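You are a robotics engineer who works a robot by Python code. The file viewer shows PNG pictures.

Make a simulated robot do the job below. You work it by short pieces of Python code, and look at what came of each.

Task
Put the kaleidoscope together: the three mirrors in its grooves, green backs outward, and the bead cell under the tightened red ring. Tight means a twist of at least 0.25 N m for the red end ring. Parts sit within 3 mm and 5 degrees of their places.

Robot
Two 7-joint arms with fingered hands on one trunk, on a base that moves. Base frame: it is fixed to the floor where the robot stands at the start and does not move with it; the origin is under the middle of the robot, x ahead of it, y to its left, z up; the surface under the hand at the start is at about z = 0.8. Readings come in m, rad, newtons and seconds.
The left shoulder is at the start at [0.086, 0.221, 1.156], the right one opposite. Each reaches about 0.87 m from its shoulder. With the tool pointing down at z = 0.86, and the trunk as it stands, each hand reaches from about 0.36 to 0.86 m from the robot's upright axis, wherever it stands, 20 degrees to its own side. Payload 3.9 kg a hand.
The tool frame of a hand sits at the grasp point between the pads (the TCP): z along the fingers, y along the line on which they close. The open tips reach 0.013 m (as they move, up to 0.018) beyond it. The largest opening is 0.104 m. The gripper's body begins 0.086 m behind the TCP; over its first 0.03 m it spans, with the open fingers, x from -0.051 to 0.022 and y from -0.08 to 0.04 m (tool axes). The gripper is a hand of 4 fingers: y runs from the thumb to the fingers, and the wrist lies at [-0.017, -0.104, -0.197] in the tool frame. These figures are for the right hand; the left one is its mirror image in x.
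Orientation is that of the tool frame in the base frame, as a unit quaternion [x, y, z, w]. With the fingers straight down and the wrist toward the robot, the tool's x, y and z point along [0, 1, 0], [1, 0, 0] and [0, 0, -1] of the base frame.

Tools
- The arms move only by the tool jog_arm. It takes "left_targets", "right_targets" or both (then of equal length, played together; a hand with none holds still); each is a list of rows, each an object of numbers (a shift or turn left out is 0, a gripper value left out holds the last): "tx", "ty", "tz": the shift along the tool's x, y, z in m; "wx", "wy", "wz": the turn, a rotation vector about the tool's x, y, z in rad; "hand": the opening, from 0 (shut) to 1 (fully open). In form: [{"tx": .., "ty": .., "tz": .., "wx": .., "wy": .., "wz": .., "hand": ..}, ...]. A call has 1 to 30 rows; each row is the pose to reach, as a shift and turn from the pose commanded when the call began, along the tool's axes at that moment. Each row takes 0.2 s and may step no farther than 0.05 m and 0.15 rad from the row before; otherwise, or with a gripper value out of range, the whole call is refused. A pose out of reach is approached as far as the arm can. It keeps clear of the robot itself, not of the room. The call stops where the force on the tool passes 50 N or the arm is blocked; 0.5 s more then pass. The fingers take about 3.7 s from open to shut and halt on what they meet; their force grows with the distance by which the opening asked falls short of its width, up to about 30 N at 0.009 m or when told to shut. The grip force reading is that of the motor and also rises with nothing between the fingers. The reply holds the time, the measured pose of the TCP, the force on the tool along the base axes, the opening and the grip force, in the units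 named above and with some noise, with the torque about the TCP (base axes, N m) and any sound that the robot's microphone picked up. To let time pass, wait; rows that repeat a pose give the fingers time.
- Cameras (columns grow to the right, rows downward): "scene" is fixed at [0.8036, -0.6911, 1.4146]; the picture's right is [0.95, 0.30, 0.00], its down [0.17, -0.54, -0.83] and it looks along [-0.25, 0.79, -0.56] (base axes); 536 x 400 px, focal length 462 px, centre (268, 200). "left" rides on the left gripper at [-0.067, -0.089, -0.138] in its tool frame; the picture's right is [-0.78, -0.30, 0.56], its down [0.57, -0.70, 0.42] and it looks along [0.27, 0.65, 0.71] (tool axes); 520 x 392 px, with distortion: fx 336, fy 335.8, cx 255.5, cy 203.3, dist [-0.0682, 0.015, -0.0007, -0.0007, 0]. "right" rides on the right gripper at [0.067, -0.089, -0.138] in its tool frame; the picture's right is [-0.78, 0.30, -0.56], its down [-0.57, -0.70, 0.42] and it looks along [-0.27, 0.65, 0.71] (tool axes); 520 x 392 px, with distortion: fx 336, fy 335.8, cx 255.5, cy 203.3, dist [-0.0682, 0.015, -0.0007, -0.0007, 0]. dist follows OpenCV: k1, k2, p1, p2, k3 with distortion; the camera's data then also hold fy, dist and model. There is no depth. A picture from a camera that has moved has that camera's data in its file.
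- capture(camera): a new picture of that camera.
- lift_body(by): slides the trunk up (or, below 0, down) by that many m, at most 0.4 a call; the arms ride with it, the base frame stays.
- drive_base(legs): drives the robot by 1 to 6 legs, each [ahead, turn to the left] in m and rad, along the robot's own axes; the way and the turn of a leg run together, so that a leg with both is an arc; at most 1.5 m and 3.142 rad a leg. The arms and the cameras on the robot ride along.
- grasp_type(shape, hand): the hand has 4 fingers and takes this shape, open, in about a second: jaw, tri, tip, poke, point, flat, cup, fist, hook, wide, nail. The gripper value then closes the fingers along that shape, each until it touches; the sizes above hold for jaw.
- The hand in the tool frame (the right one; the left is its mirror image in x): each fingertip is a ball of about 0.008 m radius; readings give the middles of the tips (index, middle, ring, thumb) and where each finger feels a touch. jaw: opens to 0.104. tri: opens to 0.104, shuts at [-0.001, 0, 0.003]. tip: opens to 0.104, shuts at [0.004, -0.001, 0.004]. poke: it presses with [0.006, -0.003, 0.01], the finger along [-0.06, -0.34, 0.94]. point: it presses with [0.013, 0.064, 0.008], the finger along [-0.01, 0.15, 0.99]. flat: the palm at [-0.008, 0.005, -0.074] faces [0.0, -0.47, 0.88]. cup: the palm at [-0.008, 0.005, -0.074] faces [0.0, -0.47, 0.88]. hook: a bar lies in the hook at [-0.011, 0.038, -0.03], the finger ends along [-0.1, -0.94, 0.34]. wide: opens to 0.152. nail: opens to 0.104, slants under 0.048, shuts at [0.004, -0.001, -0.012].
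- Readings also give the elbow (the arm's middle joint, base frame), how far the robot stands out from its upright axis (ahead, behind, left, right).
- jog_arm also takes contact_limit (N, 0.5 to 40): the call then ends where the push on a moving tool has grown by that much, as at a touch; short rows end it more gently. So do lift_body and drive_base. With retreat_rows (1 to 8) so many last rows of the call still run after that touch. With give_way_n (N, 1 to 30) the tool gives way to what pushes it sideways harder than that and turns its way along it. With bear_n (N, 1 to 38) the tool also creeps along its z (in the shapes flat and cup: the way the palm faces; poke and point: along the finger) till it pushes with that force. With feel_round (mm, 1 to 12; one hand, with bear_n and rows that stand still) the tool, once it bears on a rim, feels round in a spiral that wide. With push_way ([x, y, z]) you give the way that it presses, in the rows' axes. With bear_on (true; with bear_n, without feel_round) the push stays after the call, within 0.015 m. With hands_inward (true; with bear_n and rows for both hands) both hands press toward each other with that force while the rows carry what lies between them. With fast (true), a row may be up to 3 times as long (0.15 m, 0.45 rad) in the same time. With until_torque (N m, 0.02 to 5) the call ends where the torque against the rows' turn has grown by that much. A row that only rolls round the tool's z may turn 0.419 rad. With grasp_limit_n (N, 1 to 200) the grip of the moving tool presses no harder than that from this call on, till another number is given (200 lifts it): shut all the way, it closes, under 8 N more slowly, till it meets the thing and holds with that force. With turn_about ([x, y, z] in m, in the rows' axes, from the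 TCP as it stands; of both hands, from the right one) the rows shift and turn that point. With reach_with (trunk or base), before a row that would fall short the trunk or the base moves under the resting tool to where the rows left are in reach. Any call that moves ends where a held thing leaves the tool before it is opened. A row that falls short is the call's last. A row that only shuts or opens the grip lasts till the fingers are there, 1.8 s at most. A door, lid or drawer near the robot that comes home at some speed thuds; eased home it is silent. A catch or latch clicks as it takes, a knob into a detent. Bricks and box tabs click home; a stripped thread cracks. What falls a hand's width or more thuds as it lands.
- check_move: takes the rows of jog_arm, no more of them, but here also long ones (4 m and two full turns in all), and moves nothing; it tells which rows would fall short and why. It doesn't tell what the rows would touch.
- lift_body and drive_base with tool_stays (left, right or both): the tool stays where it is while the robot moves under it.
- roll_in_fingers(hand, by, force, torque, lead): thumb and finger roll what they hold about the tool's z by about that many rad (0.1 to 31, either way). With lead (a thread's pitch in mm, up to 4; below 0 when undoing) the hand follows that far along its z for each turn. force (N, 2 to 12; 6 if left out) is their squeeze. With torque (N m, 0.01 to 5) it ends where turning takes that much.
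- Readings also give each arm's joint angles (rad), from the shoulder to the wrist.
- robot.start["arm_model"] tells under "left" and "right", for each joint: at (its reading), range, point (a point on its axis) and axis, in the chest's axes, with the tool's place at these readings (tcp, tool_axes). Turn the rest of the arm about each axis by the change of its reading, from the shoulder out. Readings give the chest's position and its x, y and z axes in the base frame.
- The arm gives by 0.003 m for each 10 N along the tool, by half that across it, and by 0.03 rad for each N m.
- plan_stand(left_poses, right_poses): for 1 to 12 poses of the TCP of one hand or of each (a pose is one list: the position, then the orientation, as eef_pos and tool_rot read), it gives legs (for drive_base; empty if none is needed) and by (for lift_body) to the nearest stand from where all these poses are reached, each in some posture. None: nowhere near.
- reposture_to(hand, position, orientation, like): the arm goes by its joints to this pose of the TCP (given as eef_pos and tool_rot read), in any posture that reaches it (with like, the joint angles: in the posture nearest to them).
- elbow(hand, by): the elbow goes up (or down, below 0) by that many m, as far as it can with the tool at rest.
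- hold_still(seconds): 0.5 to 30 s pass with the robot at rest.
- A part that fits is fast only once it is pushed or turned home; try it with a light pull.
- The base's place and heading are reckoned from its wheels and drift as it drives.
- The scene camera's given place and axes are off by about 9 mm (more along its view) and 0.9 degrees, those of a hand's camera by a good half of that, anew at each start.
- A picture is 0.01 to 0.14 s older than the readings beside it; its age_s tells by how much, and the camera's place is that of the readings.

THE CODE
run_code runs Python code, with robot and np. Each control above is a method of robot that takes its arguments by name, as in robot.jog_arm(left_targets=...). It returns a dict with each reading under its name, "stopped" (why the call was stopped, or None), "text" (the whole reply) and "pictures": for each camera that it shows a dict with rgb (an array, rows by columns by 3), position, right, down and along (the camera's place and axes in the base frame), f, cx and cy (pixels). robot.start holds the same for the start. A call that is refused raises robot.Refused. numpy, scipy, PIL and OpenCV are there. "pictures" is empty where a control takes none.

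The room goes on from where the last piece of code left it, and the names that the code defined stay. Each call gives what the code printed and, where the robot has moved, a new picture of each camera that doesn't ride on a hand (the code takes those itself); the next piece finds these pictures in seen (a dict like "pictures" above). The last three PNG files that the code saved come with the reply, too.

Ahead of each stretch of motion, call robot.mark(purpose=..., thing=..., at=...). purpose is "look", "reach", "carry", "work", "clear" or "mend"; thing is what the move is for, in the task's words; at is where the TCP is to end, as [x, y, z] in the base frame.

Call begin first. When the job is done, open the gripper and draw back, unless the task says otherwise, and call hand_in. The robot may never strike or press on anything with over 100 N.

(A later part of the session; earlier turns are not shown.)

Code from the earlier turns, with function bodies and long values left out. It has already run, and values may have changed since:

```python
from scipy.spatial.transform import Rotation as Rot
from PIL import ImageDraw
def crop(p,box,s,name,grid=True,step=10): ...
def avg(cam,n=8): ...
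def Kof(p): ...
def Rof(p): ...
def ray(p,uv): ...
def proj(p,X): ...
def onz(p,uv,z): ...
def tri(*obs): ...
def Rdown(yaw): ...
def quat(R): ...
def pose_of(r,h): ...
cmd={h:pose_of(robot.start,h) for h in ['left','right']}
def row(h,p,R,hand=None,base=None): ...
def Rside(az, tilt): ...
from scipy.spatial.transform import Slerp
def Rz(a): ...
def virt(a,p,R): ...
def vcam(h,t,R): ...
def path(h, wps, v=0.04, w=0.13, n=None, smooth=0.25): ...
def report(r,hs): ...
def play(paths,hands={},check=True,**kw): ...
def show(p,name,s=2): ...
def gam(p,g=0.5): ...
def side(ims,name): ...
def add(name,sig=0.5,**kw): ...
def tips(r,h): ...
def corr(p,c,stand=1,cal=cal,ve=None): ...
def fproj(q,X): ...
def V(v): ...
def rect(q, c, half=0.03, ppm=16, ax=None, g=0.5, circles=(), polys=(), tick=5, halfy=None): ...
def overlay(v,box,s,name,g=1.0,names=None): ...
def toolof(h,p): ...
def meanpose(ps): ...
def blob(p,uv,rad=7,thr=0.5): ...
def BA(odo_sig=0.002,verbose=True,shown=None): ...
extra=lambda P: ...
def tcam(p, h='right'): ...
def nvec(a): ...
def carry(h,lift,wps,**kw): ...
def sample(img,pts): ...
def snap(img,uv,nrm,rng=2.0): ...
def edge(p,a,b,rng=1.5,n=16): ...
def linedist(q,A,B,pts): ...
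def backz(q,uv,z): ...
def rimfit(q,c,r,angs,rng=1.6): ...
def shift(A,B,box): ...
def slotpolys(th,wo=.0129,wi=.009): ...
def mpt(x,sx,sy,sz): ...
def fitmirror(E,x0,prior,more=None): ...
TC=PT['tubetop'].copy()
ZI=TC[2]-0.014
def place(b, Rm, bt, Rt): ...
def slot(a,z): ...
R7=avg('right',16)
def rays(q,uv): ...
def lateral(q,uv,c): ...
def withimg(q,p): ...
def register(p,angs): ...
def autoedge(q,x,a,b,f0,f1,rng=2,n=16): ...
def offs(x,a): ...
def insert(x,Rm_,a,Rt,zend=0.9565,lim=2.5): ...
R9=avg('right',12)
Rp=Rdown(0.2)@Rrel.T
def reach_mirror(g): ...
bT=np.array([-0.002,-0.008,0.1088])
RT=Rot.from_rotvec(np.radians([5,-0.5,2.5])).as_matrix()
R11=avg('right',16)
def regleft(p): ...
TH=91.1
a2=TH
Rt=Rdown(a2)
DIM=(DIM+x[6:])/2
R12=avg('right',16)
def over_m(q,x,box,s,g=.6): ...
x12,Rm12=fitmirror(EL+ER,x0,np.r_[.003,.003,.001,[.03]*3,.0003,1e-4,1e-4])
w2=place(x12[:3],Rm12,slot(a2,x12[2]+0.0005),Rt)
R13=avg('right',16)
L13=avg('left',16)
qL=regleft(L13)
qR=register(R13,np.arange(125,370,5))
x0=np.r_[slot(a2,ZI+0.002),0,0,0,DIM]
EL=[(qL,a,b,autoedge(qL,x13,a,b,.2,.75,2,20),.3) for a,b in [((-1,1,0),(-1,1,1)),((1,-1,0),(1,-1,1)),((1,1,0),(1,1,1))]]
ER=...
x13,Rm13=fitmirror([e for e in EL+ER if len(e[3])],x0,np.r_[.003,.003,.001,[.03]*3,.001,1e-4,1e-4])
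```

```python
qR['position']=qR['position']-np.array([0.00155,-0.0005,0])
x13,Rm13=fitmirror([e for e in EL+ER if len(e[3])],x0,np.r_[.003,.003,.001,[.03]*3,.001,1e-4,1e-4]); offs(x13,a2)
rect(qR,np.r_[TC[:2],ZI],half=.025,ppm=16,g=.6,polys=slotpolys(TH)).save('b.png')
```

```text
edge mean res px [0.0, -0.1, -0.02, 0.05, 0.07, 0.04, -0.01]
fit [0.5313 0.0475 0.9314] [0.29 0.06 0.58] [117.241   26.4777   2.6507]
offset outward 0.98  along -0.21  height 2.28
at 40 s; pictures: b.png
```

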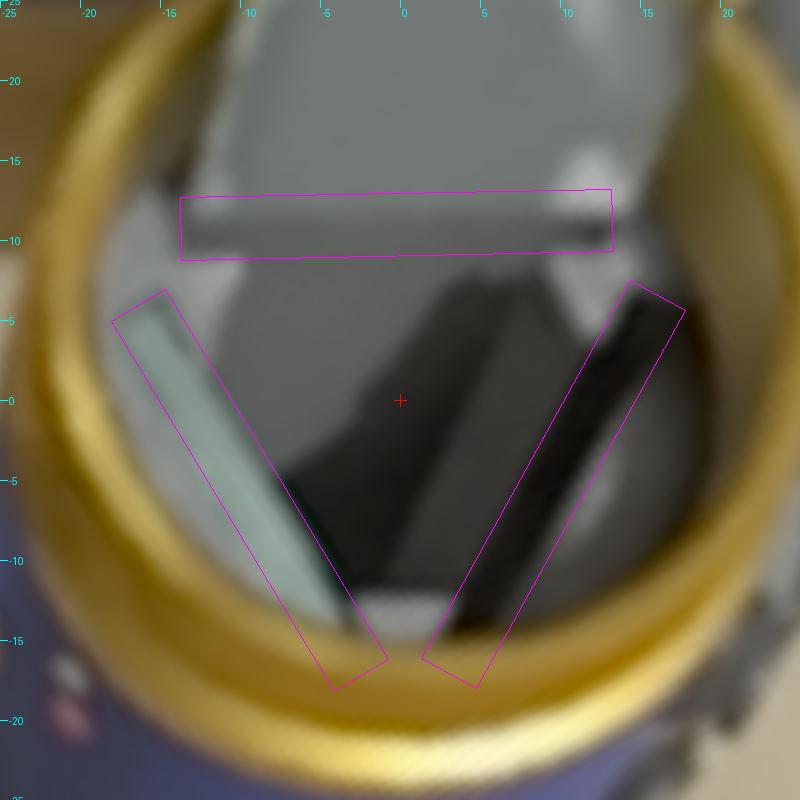

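```python
x13[:3]-=0.00025*nvec(a2)
pr=insert(x13,Rm13,a2,Rt)
robot.mark(purpose='carry',thing='second mirror',at=pr[-1][0].tolist())
r=play({'right':pr},contact_limit=2.5)
R14=avg('right');L14=avg('left')
crop(gam(L14,.7),(285,75,520,285),4,'a.png');crop(gam(R14,.55),(120,190,330,380),5,'b.png')
```

```text
t 44.9 stopped: None
right pos [0.5319 0.0439 0.956 ] err mm [-0.6 -0.8 -0.5] rot err deg [-0.11  0.1   0.27] F [-1.2, 0.3, 0.6] T [0.03, 0.0, 0.01] open 0.0053 grip 14.7
   left_touch : [[-0.0091, 0.024, 0.0043], [0.011, 0.023, 0.0029], [0.0321, 0.024, -0.0003], [0.0002, -0.0251, 0.001]]
   right_touch : [[0.0085, 0.0032, 0.0028], [-0.0104, 0.003, 0.0021], None, [0.0, 0.0016, 0.0018]]
   right joints allow a turn about the tool's z of : [2.967, -2.793]
at 45 s; pictures: scene, a.png, b.png
```

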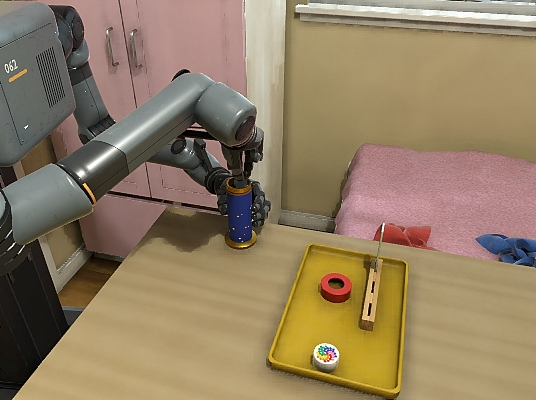

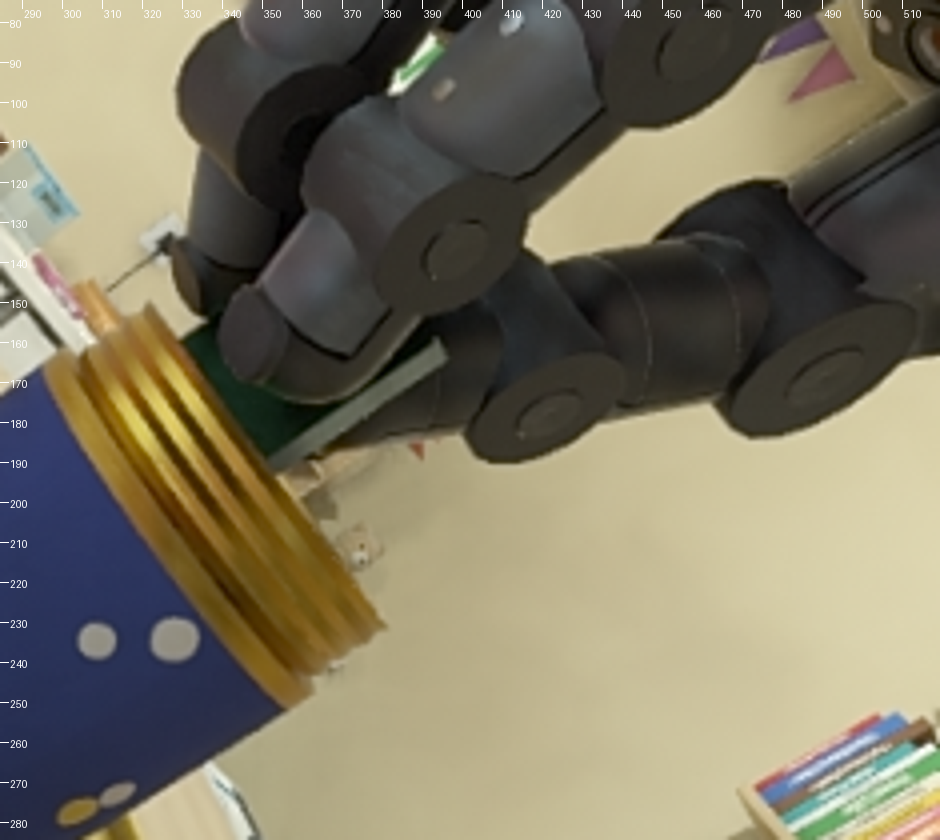

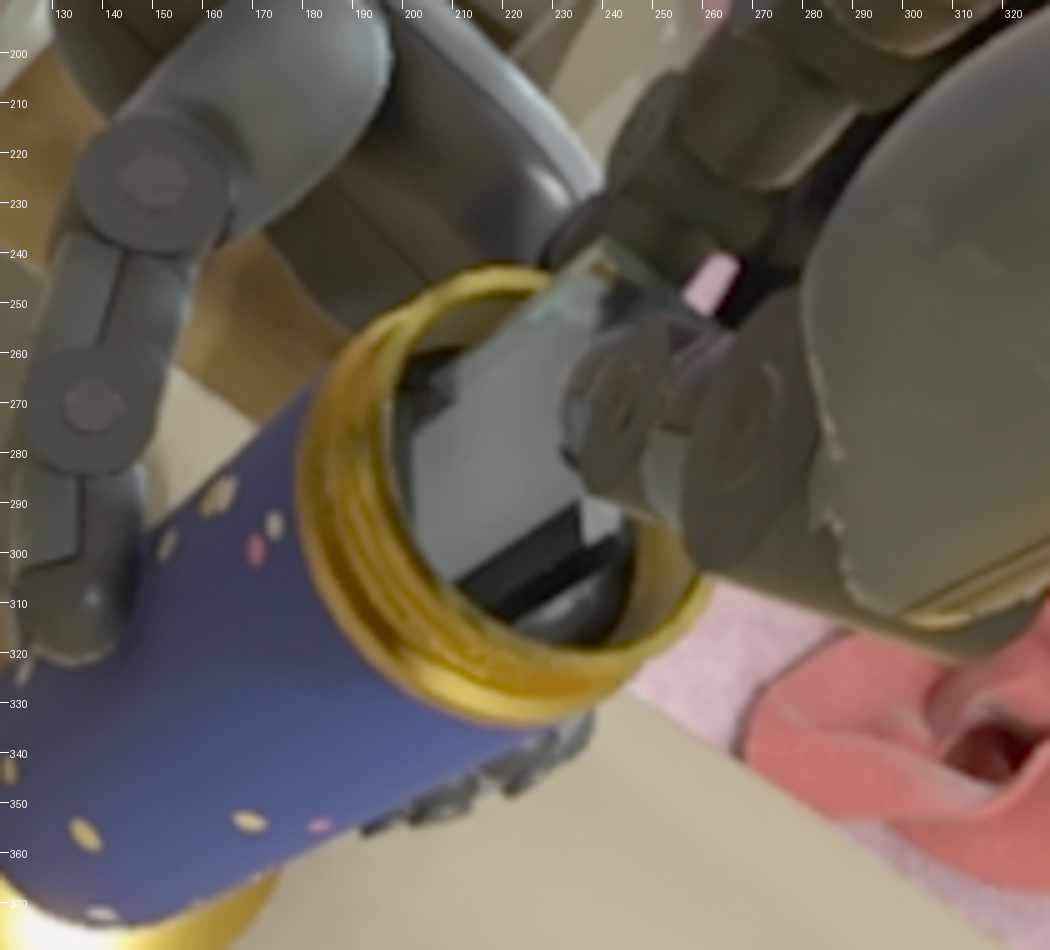

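```python
def release(up,Ru,fin=.24):
    p,R=cmd['right']; sl=Slerp([0,1],Rot.from_matrix([R,Ru])); d=up-p
    pr=[(p,R),(p+[0,0,.0005],R),(p+[0,0,.002],R),(p+[0,0,.008],sl(.08).as_matrix()),(p+d*[.2,.2,.44],sl(.4).as_matrix()),(p+d*[.65,.65,.8],sl(.75).as_matrix()),(up,Ru)]
    return play({'right':pr},hands={'right':[.12,.14,.16,.2,.24,(.24+fin)/2,fin]})
up=np.array([0.538,0.040,1.007])
robot.mark(purpose='clear',thing='second mirror',at=up.tolist())
r=release(up,Rdown(74))
R15=avg('right',12)
rect(corr(R15,'right'),np.r_[TC[:2],ZI],half=.025,ppm=16,g=.6,polys=slotpolys(TH)).save('c.png')
a3=TH-120; Rt=Rdown(a3+180); Rg=Rt@RT.T; hov=slot(a3,TC[2]+0.009)-Rg@bT
g1=np.array([0.8155,-0.0033,0.918])
sl=Slerp([0,1],Rot.from_matrix([Rp,Rg]))
print(robot.check_move(right_targets=[row('right',*x) for x in [(g1+[0,0,.05],Rp),(g1,Rp),(g1+[0,0,.05],Rp),([.66,0,1.07],sl(.5).as_matrix()),(hov,Rg),(hov-[0,0,.105],Rg)]])['text'])
```

```text
t 47.4 stopped: None
right pos [0.5397 0.0397 1.0087] err mm [ 1.7 -0.3  1.7] rot err deg [0.24 0.08 0.13] F [-0.1, -0.7, -0.3] T [0.0, 0.02, 0.02] open 0.0264 grip 0.0
   left_touch : [[-0.0086, 0.0249, 0.0037], [0.0109, 0.0244, 0.0029], [0.0319, 0.0236, -0.0006], [-0.0004, -0.0247, 0.0017]]
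   right joints allow a turn about the tool's z of : [2.793, -2.967]
every row is in reach
right fingertips at the last pose, as now bent (base frame): [[0.518, 0.029, 0.954], [0.528, 0.047, 0.954], [0.565, 0.05, 1.009], [0.56, 0.019, 0.953]]
at 47 s; pictures: scene, c.png
```

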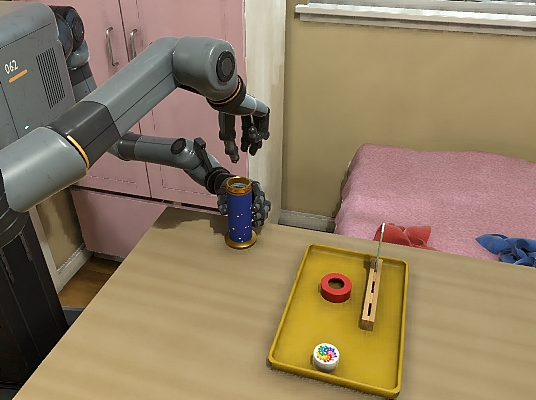

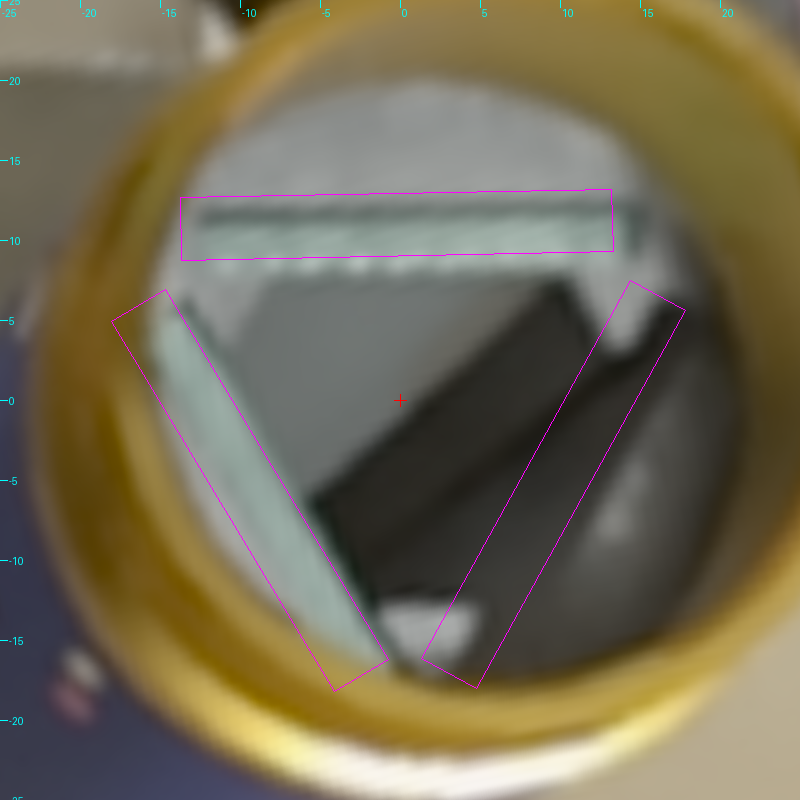

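```python
TH=90.8
robot.mark(purpose='reach',thing='third mirror',at=g1.tolist())
pr=reach_mirror(g1); n=len(pr)
r=play({'right':pr+[pr[-1]]*5},hands={'right':[.24]*n+[.17,.12,.07,0,0]},grasp_limit_n=15)
print(r['right_fingertips'])
R16=avg('right')
crop(gam(R16,.6),(100,150,320,360),4,'a.png')
```

```text
t 54.7 stopped: None
right pos [ 0.8153 -0.0023  0.9183] err mm [-0.2  1.   0.3] rot err deg [0.06 0.37 0.07] F [-0.4, 0.6, 0.1] T [0.0, 0.0, 0.02] open 0.0 grip 15.0
   left_mean force : [-0.01, -0.31, -0.01]
   left_touch : [[-0.0088, 0.0247, 0.0036], [0.0107, 0.023, 0.003], [0.032, 0.0239, -0.0008], [-0.0002, -0.0248, 0.0027]]
   right_mean force : [0.03, 0.1, 0.14]
   right_touch : [[0.0082, 0.0005, 0.0028], [-0.0113, -0.0004, 0.0028], None, [-0.0014, -0.0018, 0.0022]]
   right joints allow a turn about the tool's z of : [0.698, -0.873]
[[0.0069, 0.007, 0.0041], [-0.0107, 0.0057, 0.0033], [-0.0302, -0.0067, -0.061], [-0.0003, -0.0081, 0.0023]]
at 55 s; pictures: scene, a.png
```

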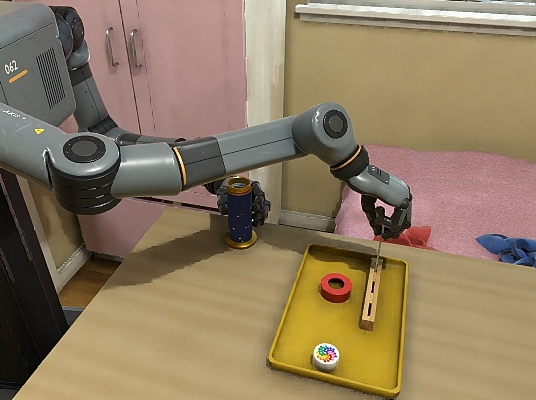

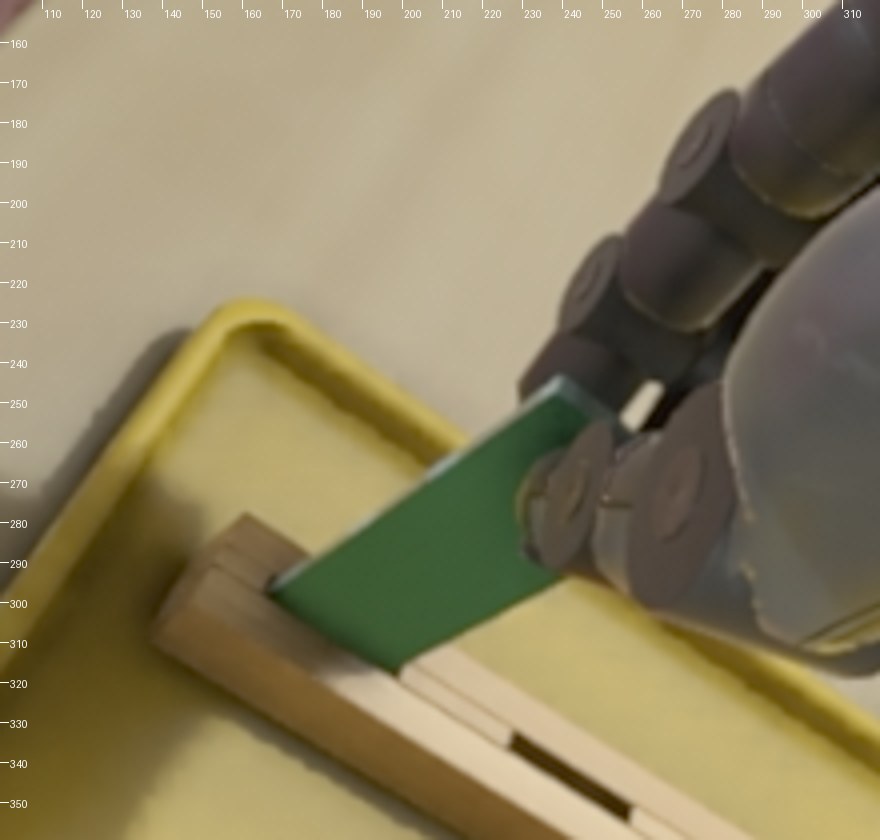

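```python
bT=np.array([-0.003,-0.011,0.1088])
a3=TH-120; Rt=Rdown(a3+180); Rg=Rt@RT.T; hov=slot(a3,TC[2]+0.010)-Rg@bT
sl=Slerp([0,1],Rot.from_matrix([Rp,Rg]))
pr=carry('right',[0.005,0.014,0.026,0.042],[([0.775,0.0,1.015],sl(.17).as_matrix()),([0.65,0.015,1.072],sl(.65).as_matrix()),(hov,Rg)])
print(len(pr))
robot.mark(purpose='carry',thing='third mirror',at=hov.tolist())
r=play({'right':pr}); print(r['right_joint angles'],r['right_elbow'])
R17=avg('right',16);L17=avg('left',16);S17=avg('scene',12)
crop(gam(L17,.8),(285,60,520,265),5,'a.png');crop(gam(R17,.6),(125,230,270,370),7,'b.png')
```

```text
26
t 60.4 stopped: None
right pos [0.5405 0.0291 1.0618] err mm [ 1.9  0.2 -0.7] rot err deg [-0.21  0.03 -0.15] F [-0.2, -0.6, 0.7] T [-0.03, 0.01, -0.02] open 0.0 grip 15.6
   left_touch : [[-0.009, 0.024, 0.0047], [0.0112, 0.0243, 0.0041], [0.0319, 0.024, -0.0011], [0.0008, -0.0252, 0.0017]]
   right_touch : [[0.0074, 0.0008, 0.0024], [-0.011, 0.0, 0.0036], None, [-0.0015, -0.0017, 0.0036]]
   right joints allow a turn about the tool's z of : [4.887, -1.396]
[1.391, 0.763, -0.838, 1.332, 2.238, -1.909, -1.374] [0.4158, -0.2519, 1.1696]
at 60 s; pictures: scene, a.png, b.png
```

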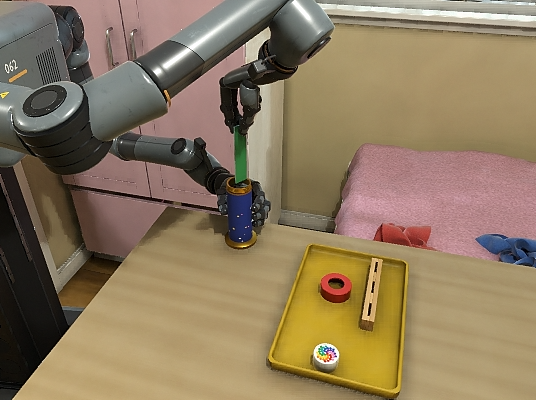

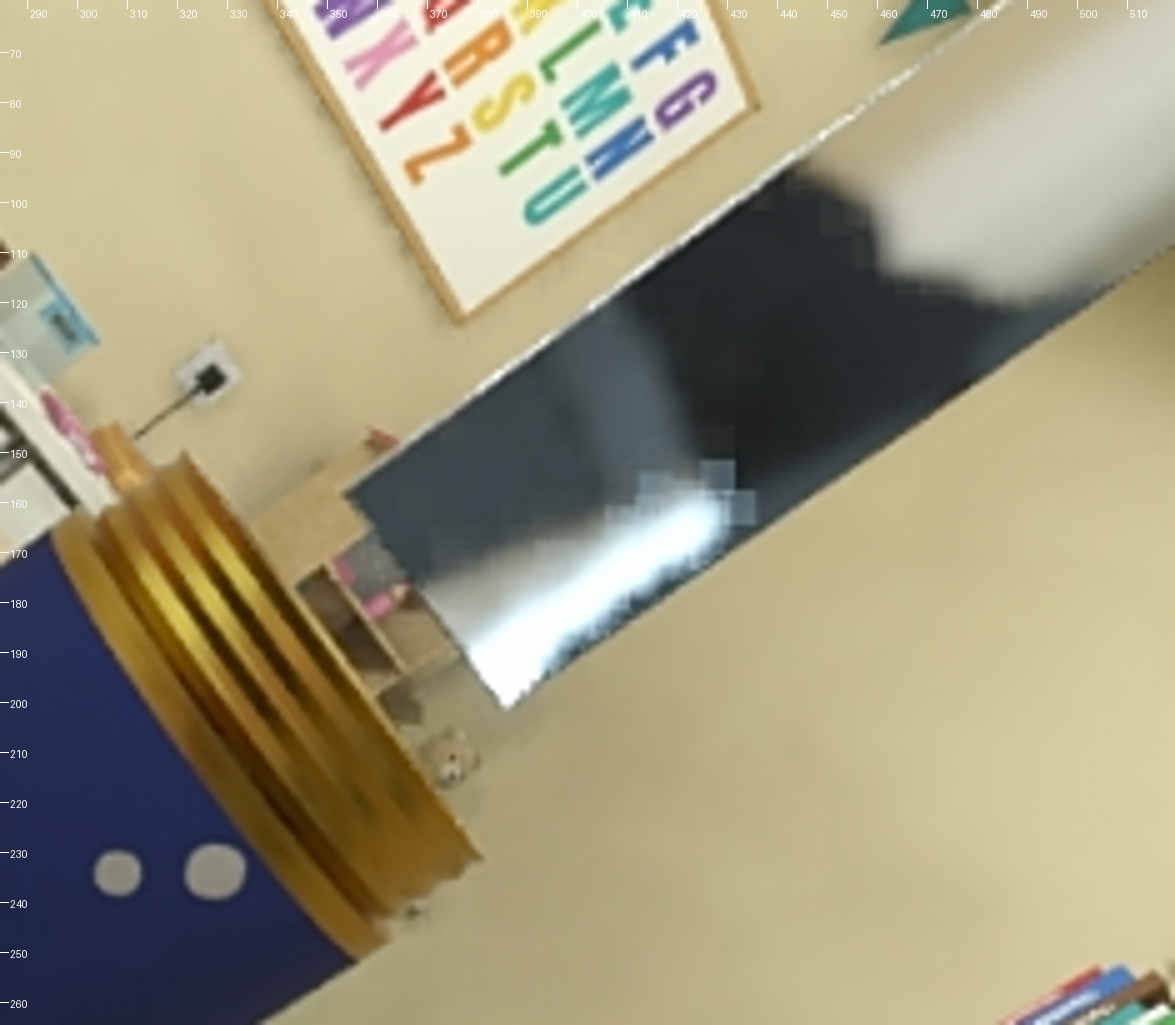

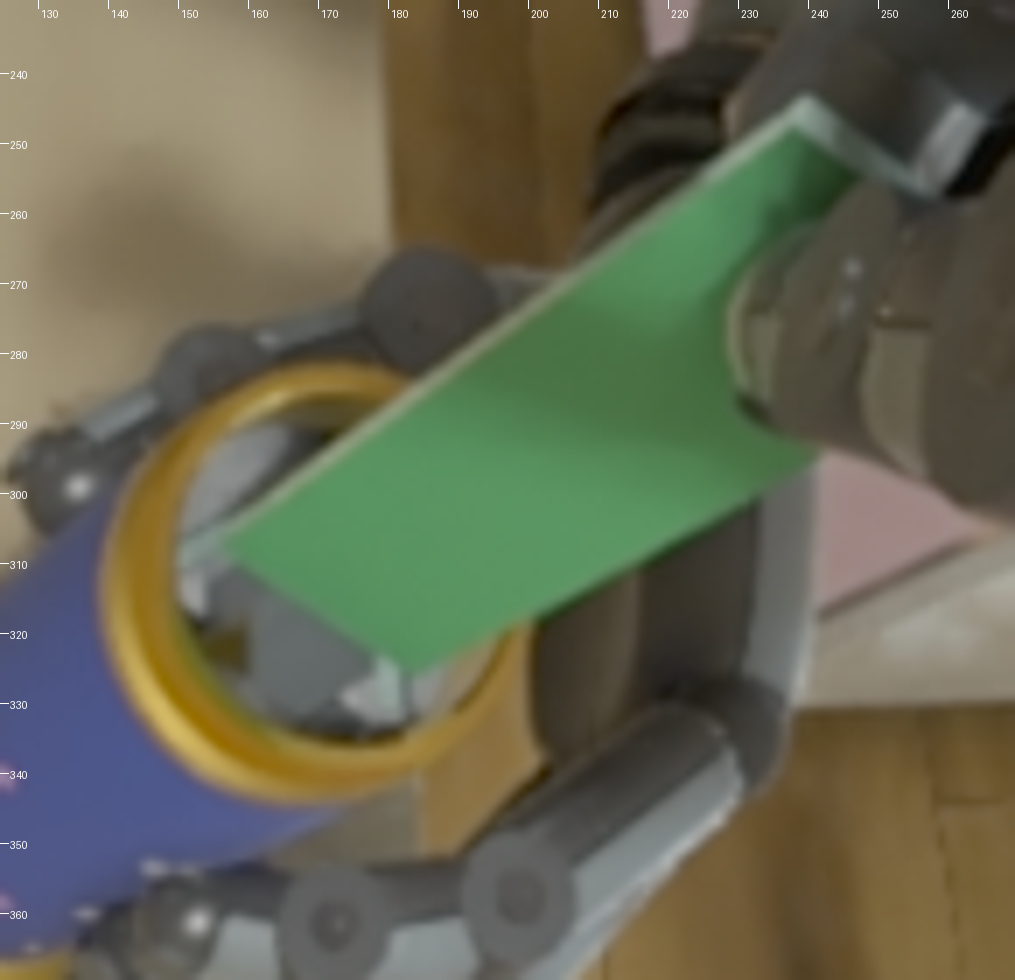

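```python
qL=regleft(L17)
print('rim height',lateral(qL,edge(L17,(323,152),(333,166),2,6),TC)[1],lateral(qL,edge(L17,(372,219),(379,228.5),2,6),TC)[1])
qR=register(R17,np.arange(200,440,5))
side([rect(qR,np.r_[TC[:2],ZI],half=.026,ppm=12,g=.7,polys=slotpolys(TH)),rect(qR,TC,half=.026,ppm=12,g=.7,circles=[.0202,.0236])],'c.png')
Rm0=Rt; x0=np.r_[slot(a3,TC[2]+0.010),0,0,0,DIM]
print({k:fproj(qL,mpt(x0,*k))[0].round(1) for k in [(1,1,0),(-1,1,0),(-1,-1,0)]})
EL=[(qL,(-1,1,0),(-1,1,1),edge(L17,(356,156.7),(441,93)),.3),(qL,(1,1,0),(1,1,1),edge(L17,(432,169),(503,119)),.3),(qL,(1,1,0),(-1,1,0),edge(L17,(354,159.7),(357.5,164.5),n=5),.3),(qL,(1,1,0),(-1,1,0),edge(L17,(378.5,192),(384.5,200),n=5),.5)]
def ERof(q,p): return [(q,(1,-1,0),(1,-1,1),edge(p,(160,305),(235,249.7)),.4),(q,(-1,-1,0),(-1,-1,1),edge(p,(187,324.7),(238,296.7)),.4),(q,(1,-1,1),(-1,-1,1),edge(p,(239.5,249),(246,254),n=6),.4),(q,(1,-1,0),(-1,-1,0),edge(p,(158,309.3),(181,325),n=14),.4)]
ER=ERof(qR,R17)
x,Rm=fitmirror(EL+ER,x0,np.r_[[.01]*3,[.1]*3,.001,1e-4,1e-4]); offs(x,a3)
over_m(qR,x,(125,230,270,375),7).save('a.png')
```

```text
left reg [-25.33  24.82] spots lat,z [ 0.17 -0.02]
rim height [0.943  0.9431 0.9432 0.9431 0.9432 0.9433] [0.943  0.9429 0.943  0.9429 0.943  0.9429]
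rim in right cam [-0.2376  0.854 ] 0.02096134590144849 0.32629820860843944 20
{(1, 1, 0): array([381.8, 195.6]), (-1, 1, 0): array([350.3, 152.5]), (-1, -1, 0): array([349.7, 152.1])}
edge mean res px [-0.03, -0.19, 0.46, -0.33, -1.23, -0.61, 0.03, 0.14]
fit [0.5383 0.0286 0.9525] [ 2.52  3.85 -0.2 ] [127.8618  26.6114   6.6563]
offset outward -1.47  along -2.71  height 23.37
at 60 s; pictures: c.png, a.png
```

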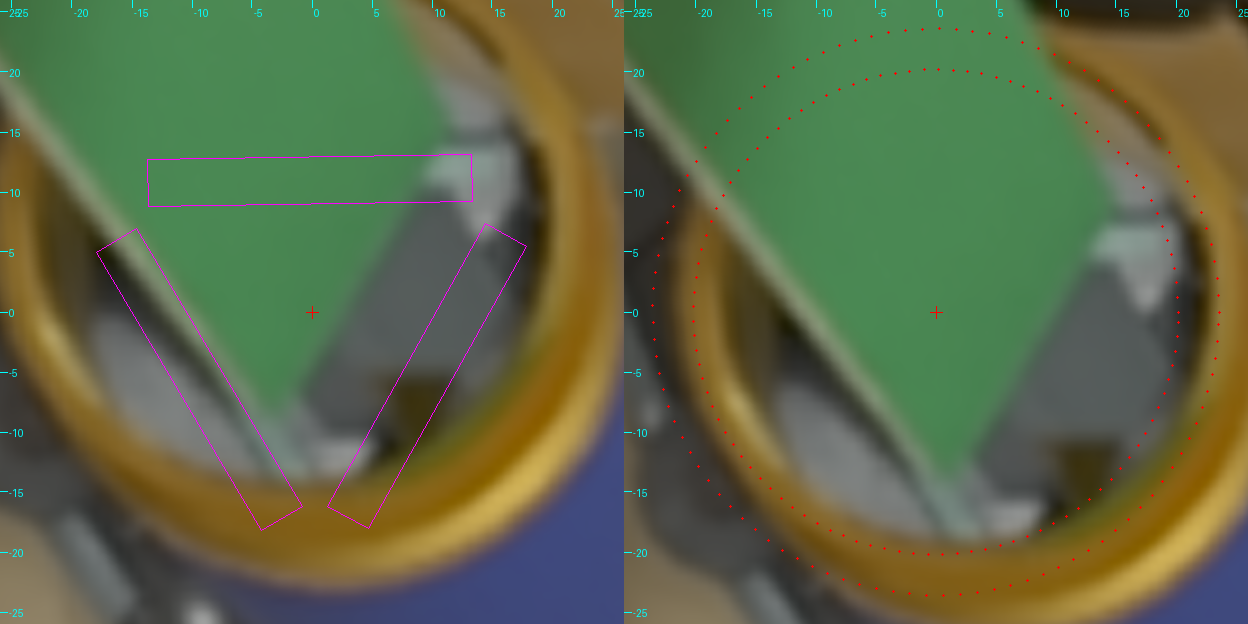

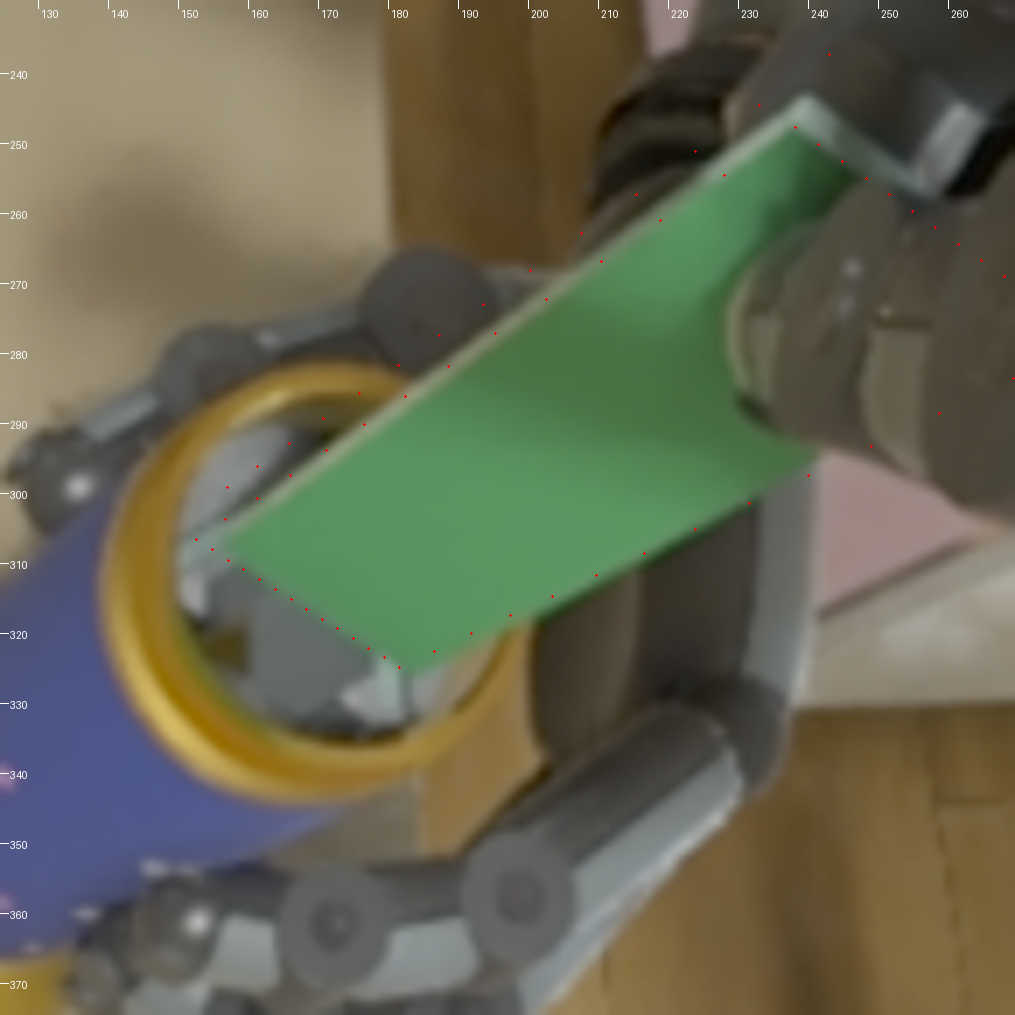

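```python
def radial(q,z,r,rel,rng=2.0):
    az=np.degrees(np.arctan2(*(q['position']-TC)[[1,0]])); a=np.radians(az+np.array(rel)); U=np.c_[np.cos(a),np.sin(a),0*a]; c=np.r_[TC[:2],z]
    uv=fproj(q,c+r*U); nr=fproj(q,c+(r+.0001)*U)-uv; nr/=np.linalg.norm(nr,axis=1)[:,None]
    A=q['rgb']; img=(A[...,0]-A[...,2])/(A.sum(2)+30)
    P_,ok,g=snap(img,uv,nr,rng); X=backz(q,P_[ok],z)
    return np.linalg.norm(X[:,:2]-TC[:2],axis=1),U[ok,:2]
def shifted(p,d): 
    q=corr(p,'right'); q['position']=q['position']-np.r_[np.array(d)/1000,0]; return q
CI=[(TC[2]-.001,.0202,np.arange(-45,46,6)),(0.929,.0255,np.arange(-60,61,8))]
for nm,q in [('R6',V('R6')),('R7',shifted(R7,[-.24,-.73])),('R11',shifted(R11,[.58,-.33])),('R13',shifted(R13,[1.59,.68])),('R15',shifted(R15,[1.45,-.6])),('R9',shifted(R9,[-2.1,.1])),('R17',shifted(R17,[1.5,2.7]))]:
    for z,r_,rel in CI:
        rr,U=radial(q,z,r_,rel); print(nm,(rr*1000).round(1))
qR=shifted(R17,[1.5,2.7])
side([rect(qR,np.r_[TC[:2],ZI],half=.026,ppm=12,g=.7,polys=slotpolys(TH)),rect(shifted(R15,[1.45,-.6]),np.r_[TC[:2],ZI],half=.026,ppm=12,g=.7,polys=slotpolys(TH))],'c.png')
```

```text
R6 [20.  19.5 18.7 19.1 19.7 19.4 19.8 20.  20.2 20.3 20.1 20.3 20.2 20.2]
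R6 [24.2 24.3 24.4 24.2 24.2 24.4 25.3 25.8 25.8 26.1]
R7 [20.  19.7 19.6 20.4 20.5 20.1 19.7 19.4 19.1 19.1 19.  19.4 18.9 18.9
 19.2 19.3]
R7 [24.2 24.4 24.3 24.4 24.2 24.1 24.7 25.2 25.3 25.5 25.6 25.5 25.6 25.9
 25.9 24.6]
R11 [20.  19.9 20.1 20.1 20.2 20.1 20.2 20.3 20.7 20.8 20.6 20.5 20.2 19.6
 19.6 19.6]
R11 [24.3 24.9 24.8 25.3 25.3 25.2 25.3 25.4 25.4 25.6 25.6 25.5]
R13 [20.4 20.5 20.5 20.5 20.7 20.8 20.9 20.7 20.7 20.3 20.8 20.3 19.4 19.6
 19.8 19.7]
R13 [24.4 24.8 25.1 25.6 25.5 25.5 25.6 25.3 25.2 25.1 25.1 25.2 25.3 25.2
 25.2 25. ]
R15 [21.1 21.  20.7 20.7 20.6 20.7 20.8 20.7 20.8 20.6 20.8 20.8 20.8 20.
 20.1 19.7]
R15 [24.4 24.4 24.4 24.7 25.1 25.  25.2 25.4 25.4 25.2 25.2 25.4 25.5 25.6
 24.9]
R9 [19.8 19.7 19.1 19.2 19.6 20.3 20.7 20.8 20.6 20.8 20.6 20.5 20.3 20.1
 19.9 19.8]
R9 [24.3 24.4 24.6 24.4 24.4 24.7 25.1 25.3 25.4 25.4 25.5 25.6]
R17 [20.9 20.8 20.8 21.  21.2 20.6 19.6 21.6 21.4 21.3 20.8 20.2 19.7 19.8]
R17 [24.  24.3 24.9 25.  25.1 25.1 25.1 25.  25.1 25.2 25.2 25.2 25.1 25.
 24.7 24.4]
at 60 s; pictures: c.png
```

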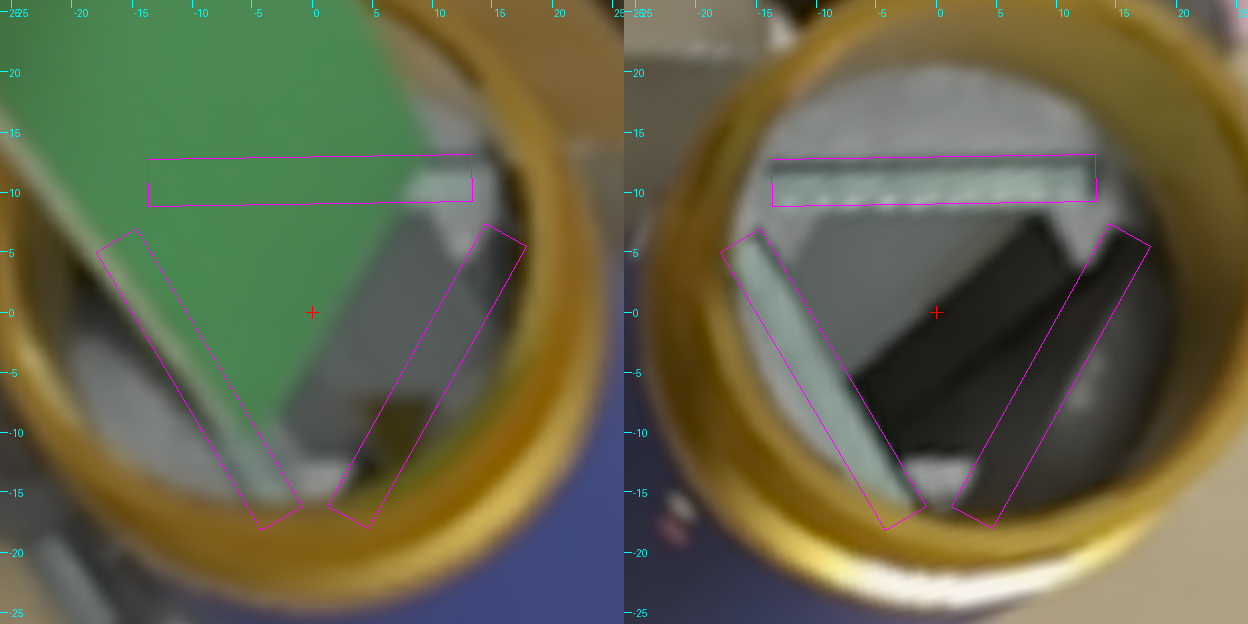

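```python
qR=shifted(R17,[1.7,2.7]); ER=ERof(qR,R17)
x0[6:]=[.1163,.02645,.0027]
x,Rm=fitmirror(EL+ER,x0,np.r_[[.01]*3,[.1]*3,.0003,3e-5,1e-6]); offs(x,a3)
over_m(qR,x,(125,230,270,375),7).save('b.png')
tp,tR=toolof('right',R17); tp=tp-[.0017,.0027,0]
print('top in tool',tR.T@(mpt(x,0,0,1)-tp),'bottom',tR.T@(x[:3]-tp),np.degrees(Rot.from_matrix(tR.T@Rm).as_rotvec()))
# right camera alone, with the height from the left
x1=x.copy()
xx,_=fitmirror(ER,x1,np.r_[.01,.01,1e-6,[.1]*3,1e-6,1e-4,1e-6]); offs(xx,a3)
print('cam pose vs cmd',(toolof('right',R17)[0]-cmd['right'][0])*1000,np.degrees(Rot.from_matrix(tR@cmd['right'][1].T).as_rotvec()))
```

```text
edge mean res px [0.07, -0.21, 0.12, -0.11, -0.4, -0.05, 0.03, 0.01]
fit [0.5392 0.0274 0.9529] [ 0.17  0.94 -2.03] [116.4538  26.4951   2.7   ]
offset outward -0.11  along -3.28  height 23.73
top in tool [-0.0012 -0.0018 -0.0072] bottom [-0.0018 -0.0102  0.109 ] [ 4.1353 -0.4292  4.4011]
edge mean res px [-0.02, 0.02, 0.0, -0.0]
fit [0.5393 0.0276 0.9529] [ 0.16  0.87 -1.25] [116.4538  26.4865   2.7   ]
offset outward -0.12  along -3.06  height 23.73
cam pose vs cmd [ 1.4844  0.7912 -0.1825] [-0.098   0.1156 -0.1315]
at 60 s; pictures: a.png, b.png
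```

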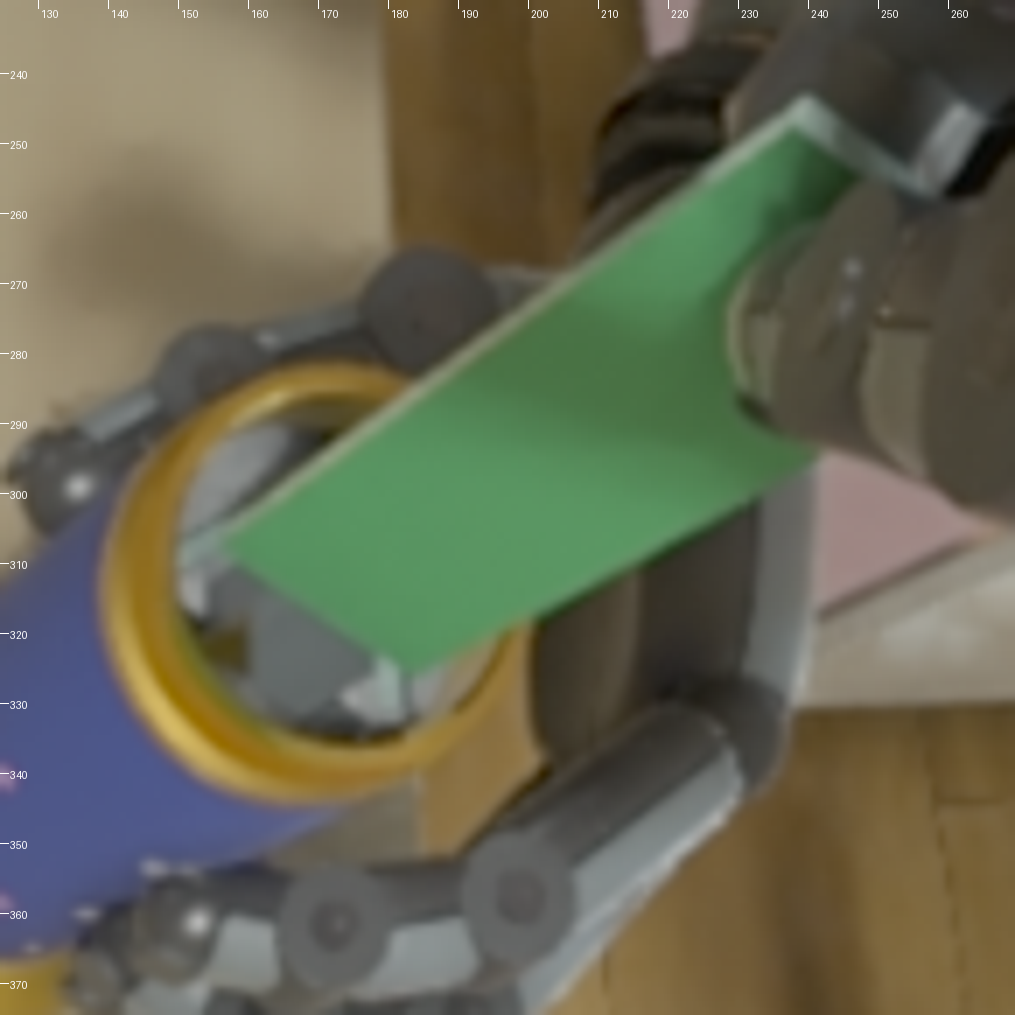

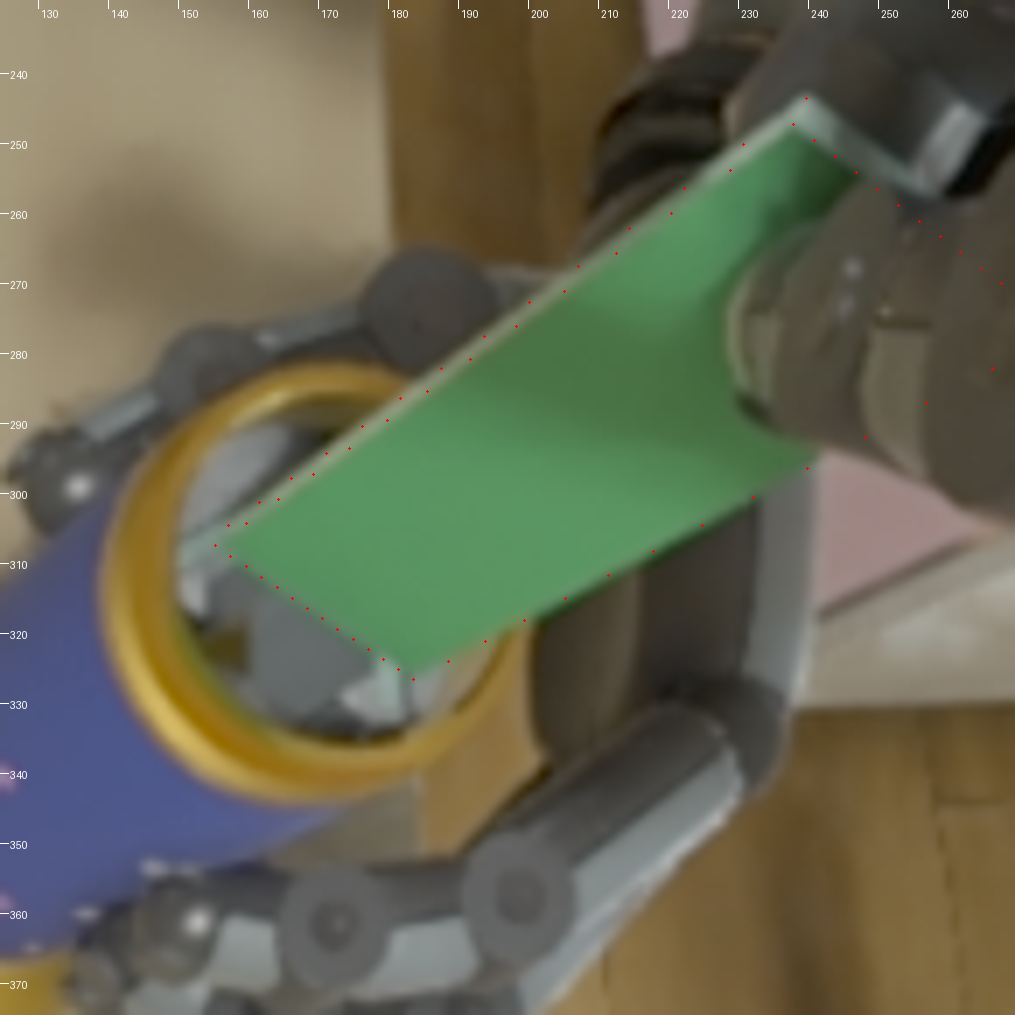

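```python
x[5]=np.radians(-1.5); Rm=Rot.from_rotvec(x[3:6]).as_matrix()@Rm0
w1=place(x[:3],Rm,slot(a3,TC[2]+0.006),Rt);w2=place(x[:3],Rm,slot(a3,ZI+0.003),Rt)
pr=path('right',[w1],n=3)+[(w1[0]+(w2[0]-w1[0])*f,w2[1]) for f in [.14,.32,.58,.84,1]]
robot.mark(purpose='carry',thing='third mirror',at=w2[0].tolist())
r=play({'right':pr},contact_limit=3)
R18=avg('right',16);L18=avg('left',16)
qL=regleft(L18)
# camera pose carried on from the registered view by the commanded motion
D=Rt@Rm.T; q18=dict(qR); q18['rgb']=R18['rgb']; q18['position']=slot(a3,ZI+.003)+D@(qR['position']-x[:3])
for k in ['right','down','along']: q18[k]=D@qR[k]
print('given vs carried',(shifted(R18,[1.7,2.7])['position']-q18['position'])*1000)
for z,r_,rel in CI:
    print((radial(qR,z,r_,rel)[0]*1000).round(1));print((radial(q18,z,r_,rel)[0]*1000).round(1))
side([rect(qR,TC,half=.03,ppm=10,g=.7,circles=[.0202,.0236]),rect(q18,TC,half=.03,ppm=10,g=.7,circles=[.0202,.0236])],'c.png')
x18=np.r_[slot(a3,ZI+.003),0,0,0,x[6:]]
over_m(q18,x18,(125,230,270,375),7).save('b.png')
over_m(qL,x18,(285,60,520,265),4,.8).save('a.png')
```

```text
t 62.5 stopped: None
right pos [0.5378 0.031  1.0418] err mm [-0.6 -1.   0.1] rot err deg [0.22 0.4  0.09] F [0.9, 0.7, 0.5] T [0.02, 0.0, 0.01] open 0.0 grip 15.1
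   left_touch : [[-0.0088, 0.0244, 0.0033], [0.0108, 0.0238, 0.0026], [0.0321, 0.0244, -0.0009], [0.0, -0.0254, 0.0019]]
   right_touch : [[0.0084, 0.0005, 0.003], [-0.0113, 0.0007, 0.0031], None, [-0.0017, -0.0025, 0.0031]]
   right joints allow a turn about the tool's z of : [4.887, -1.396]
left reg [-25.46  24.67] spots lat,z [ 0.22 -0.05]
given vs carried [-0.442  -1.1491 -0.9728]
[20.9 20.8 20.9 21.  21.2 20.4 19.5 21.4 21.2 21.  20.7 20.  19.6 19.6]
[20.3 20.4 20.6 20.7 20.7 20.4 20.4 19.8 21.2 20.8]
[24.1 24.3 25.  25.1 25.1 25.1 25.  24.9 25.  25.  25.  25.  24.9 24.7
 24.5 24.2]
[24.4 24.8 25.  25.3 25.4 25.6 25.8 26.  26.2 26.3 26.3 26.3 26.2 25.8]
at 62 s; pictures: scene, c.png, b.png, a.png
```

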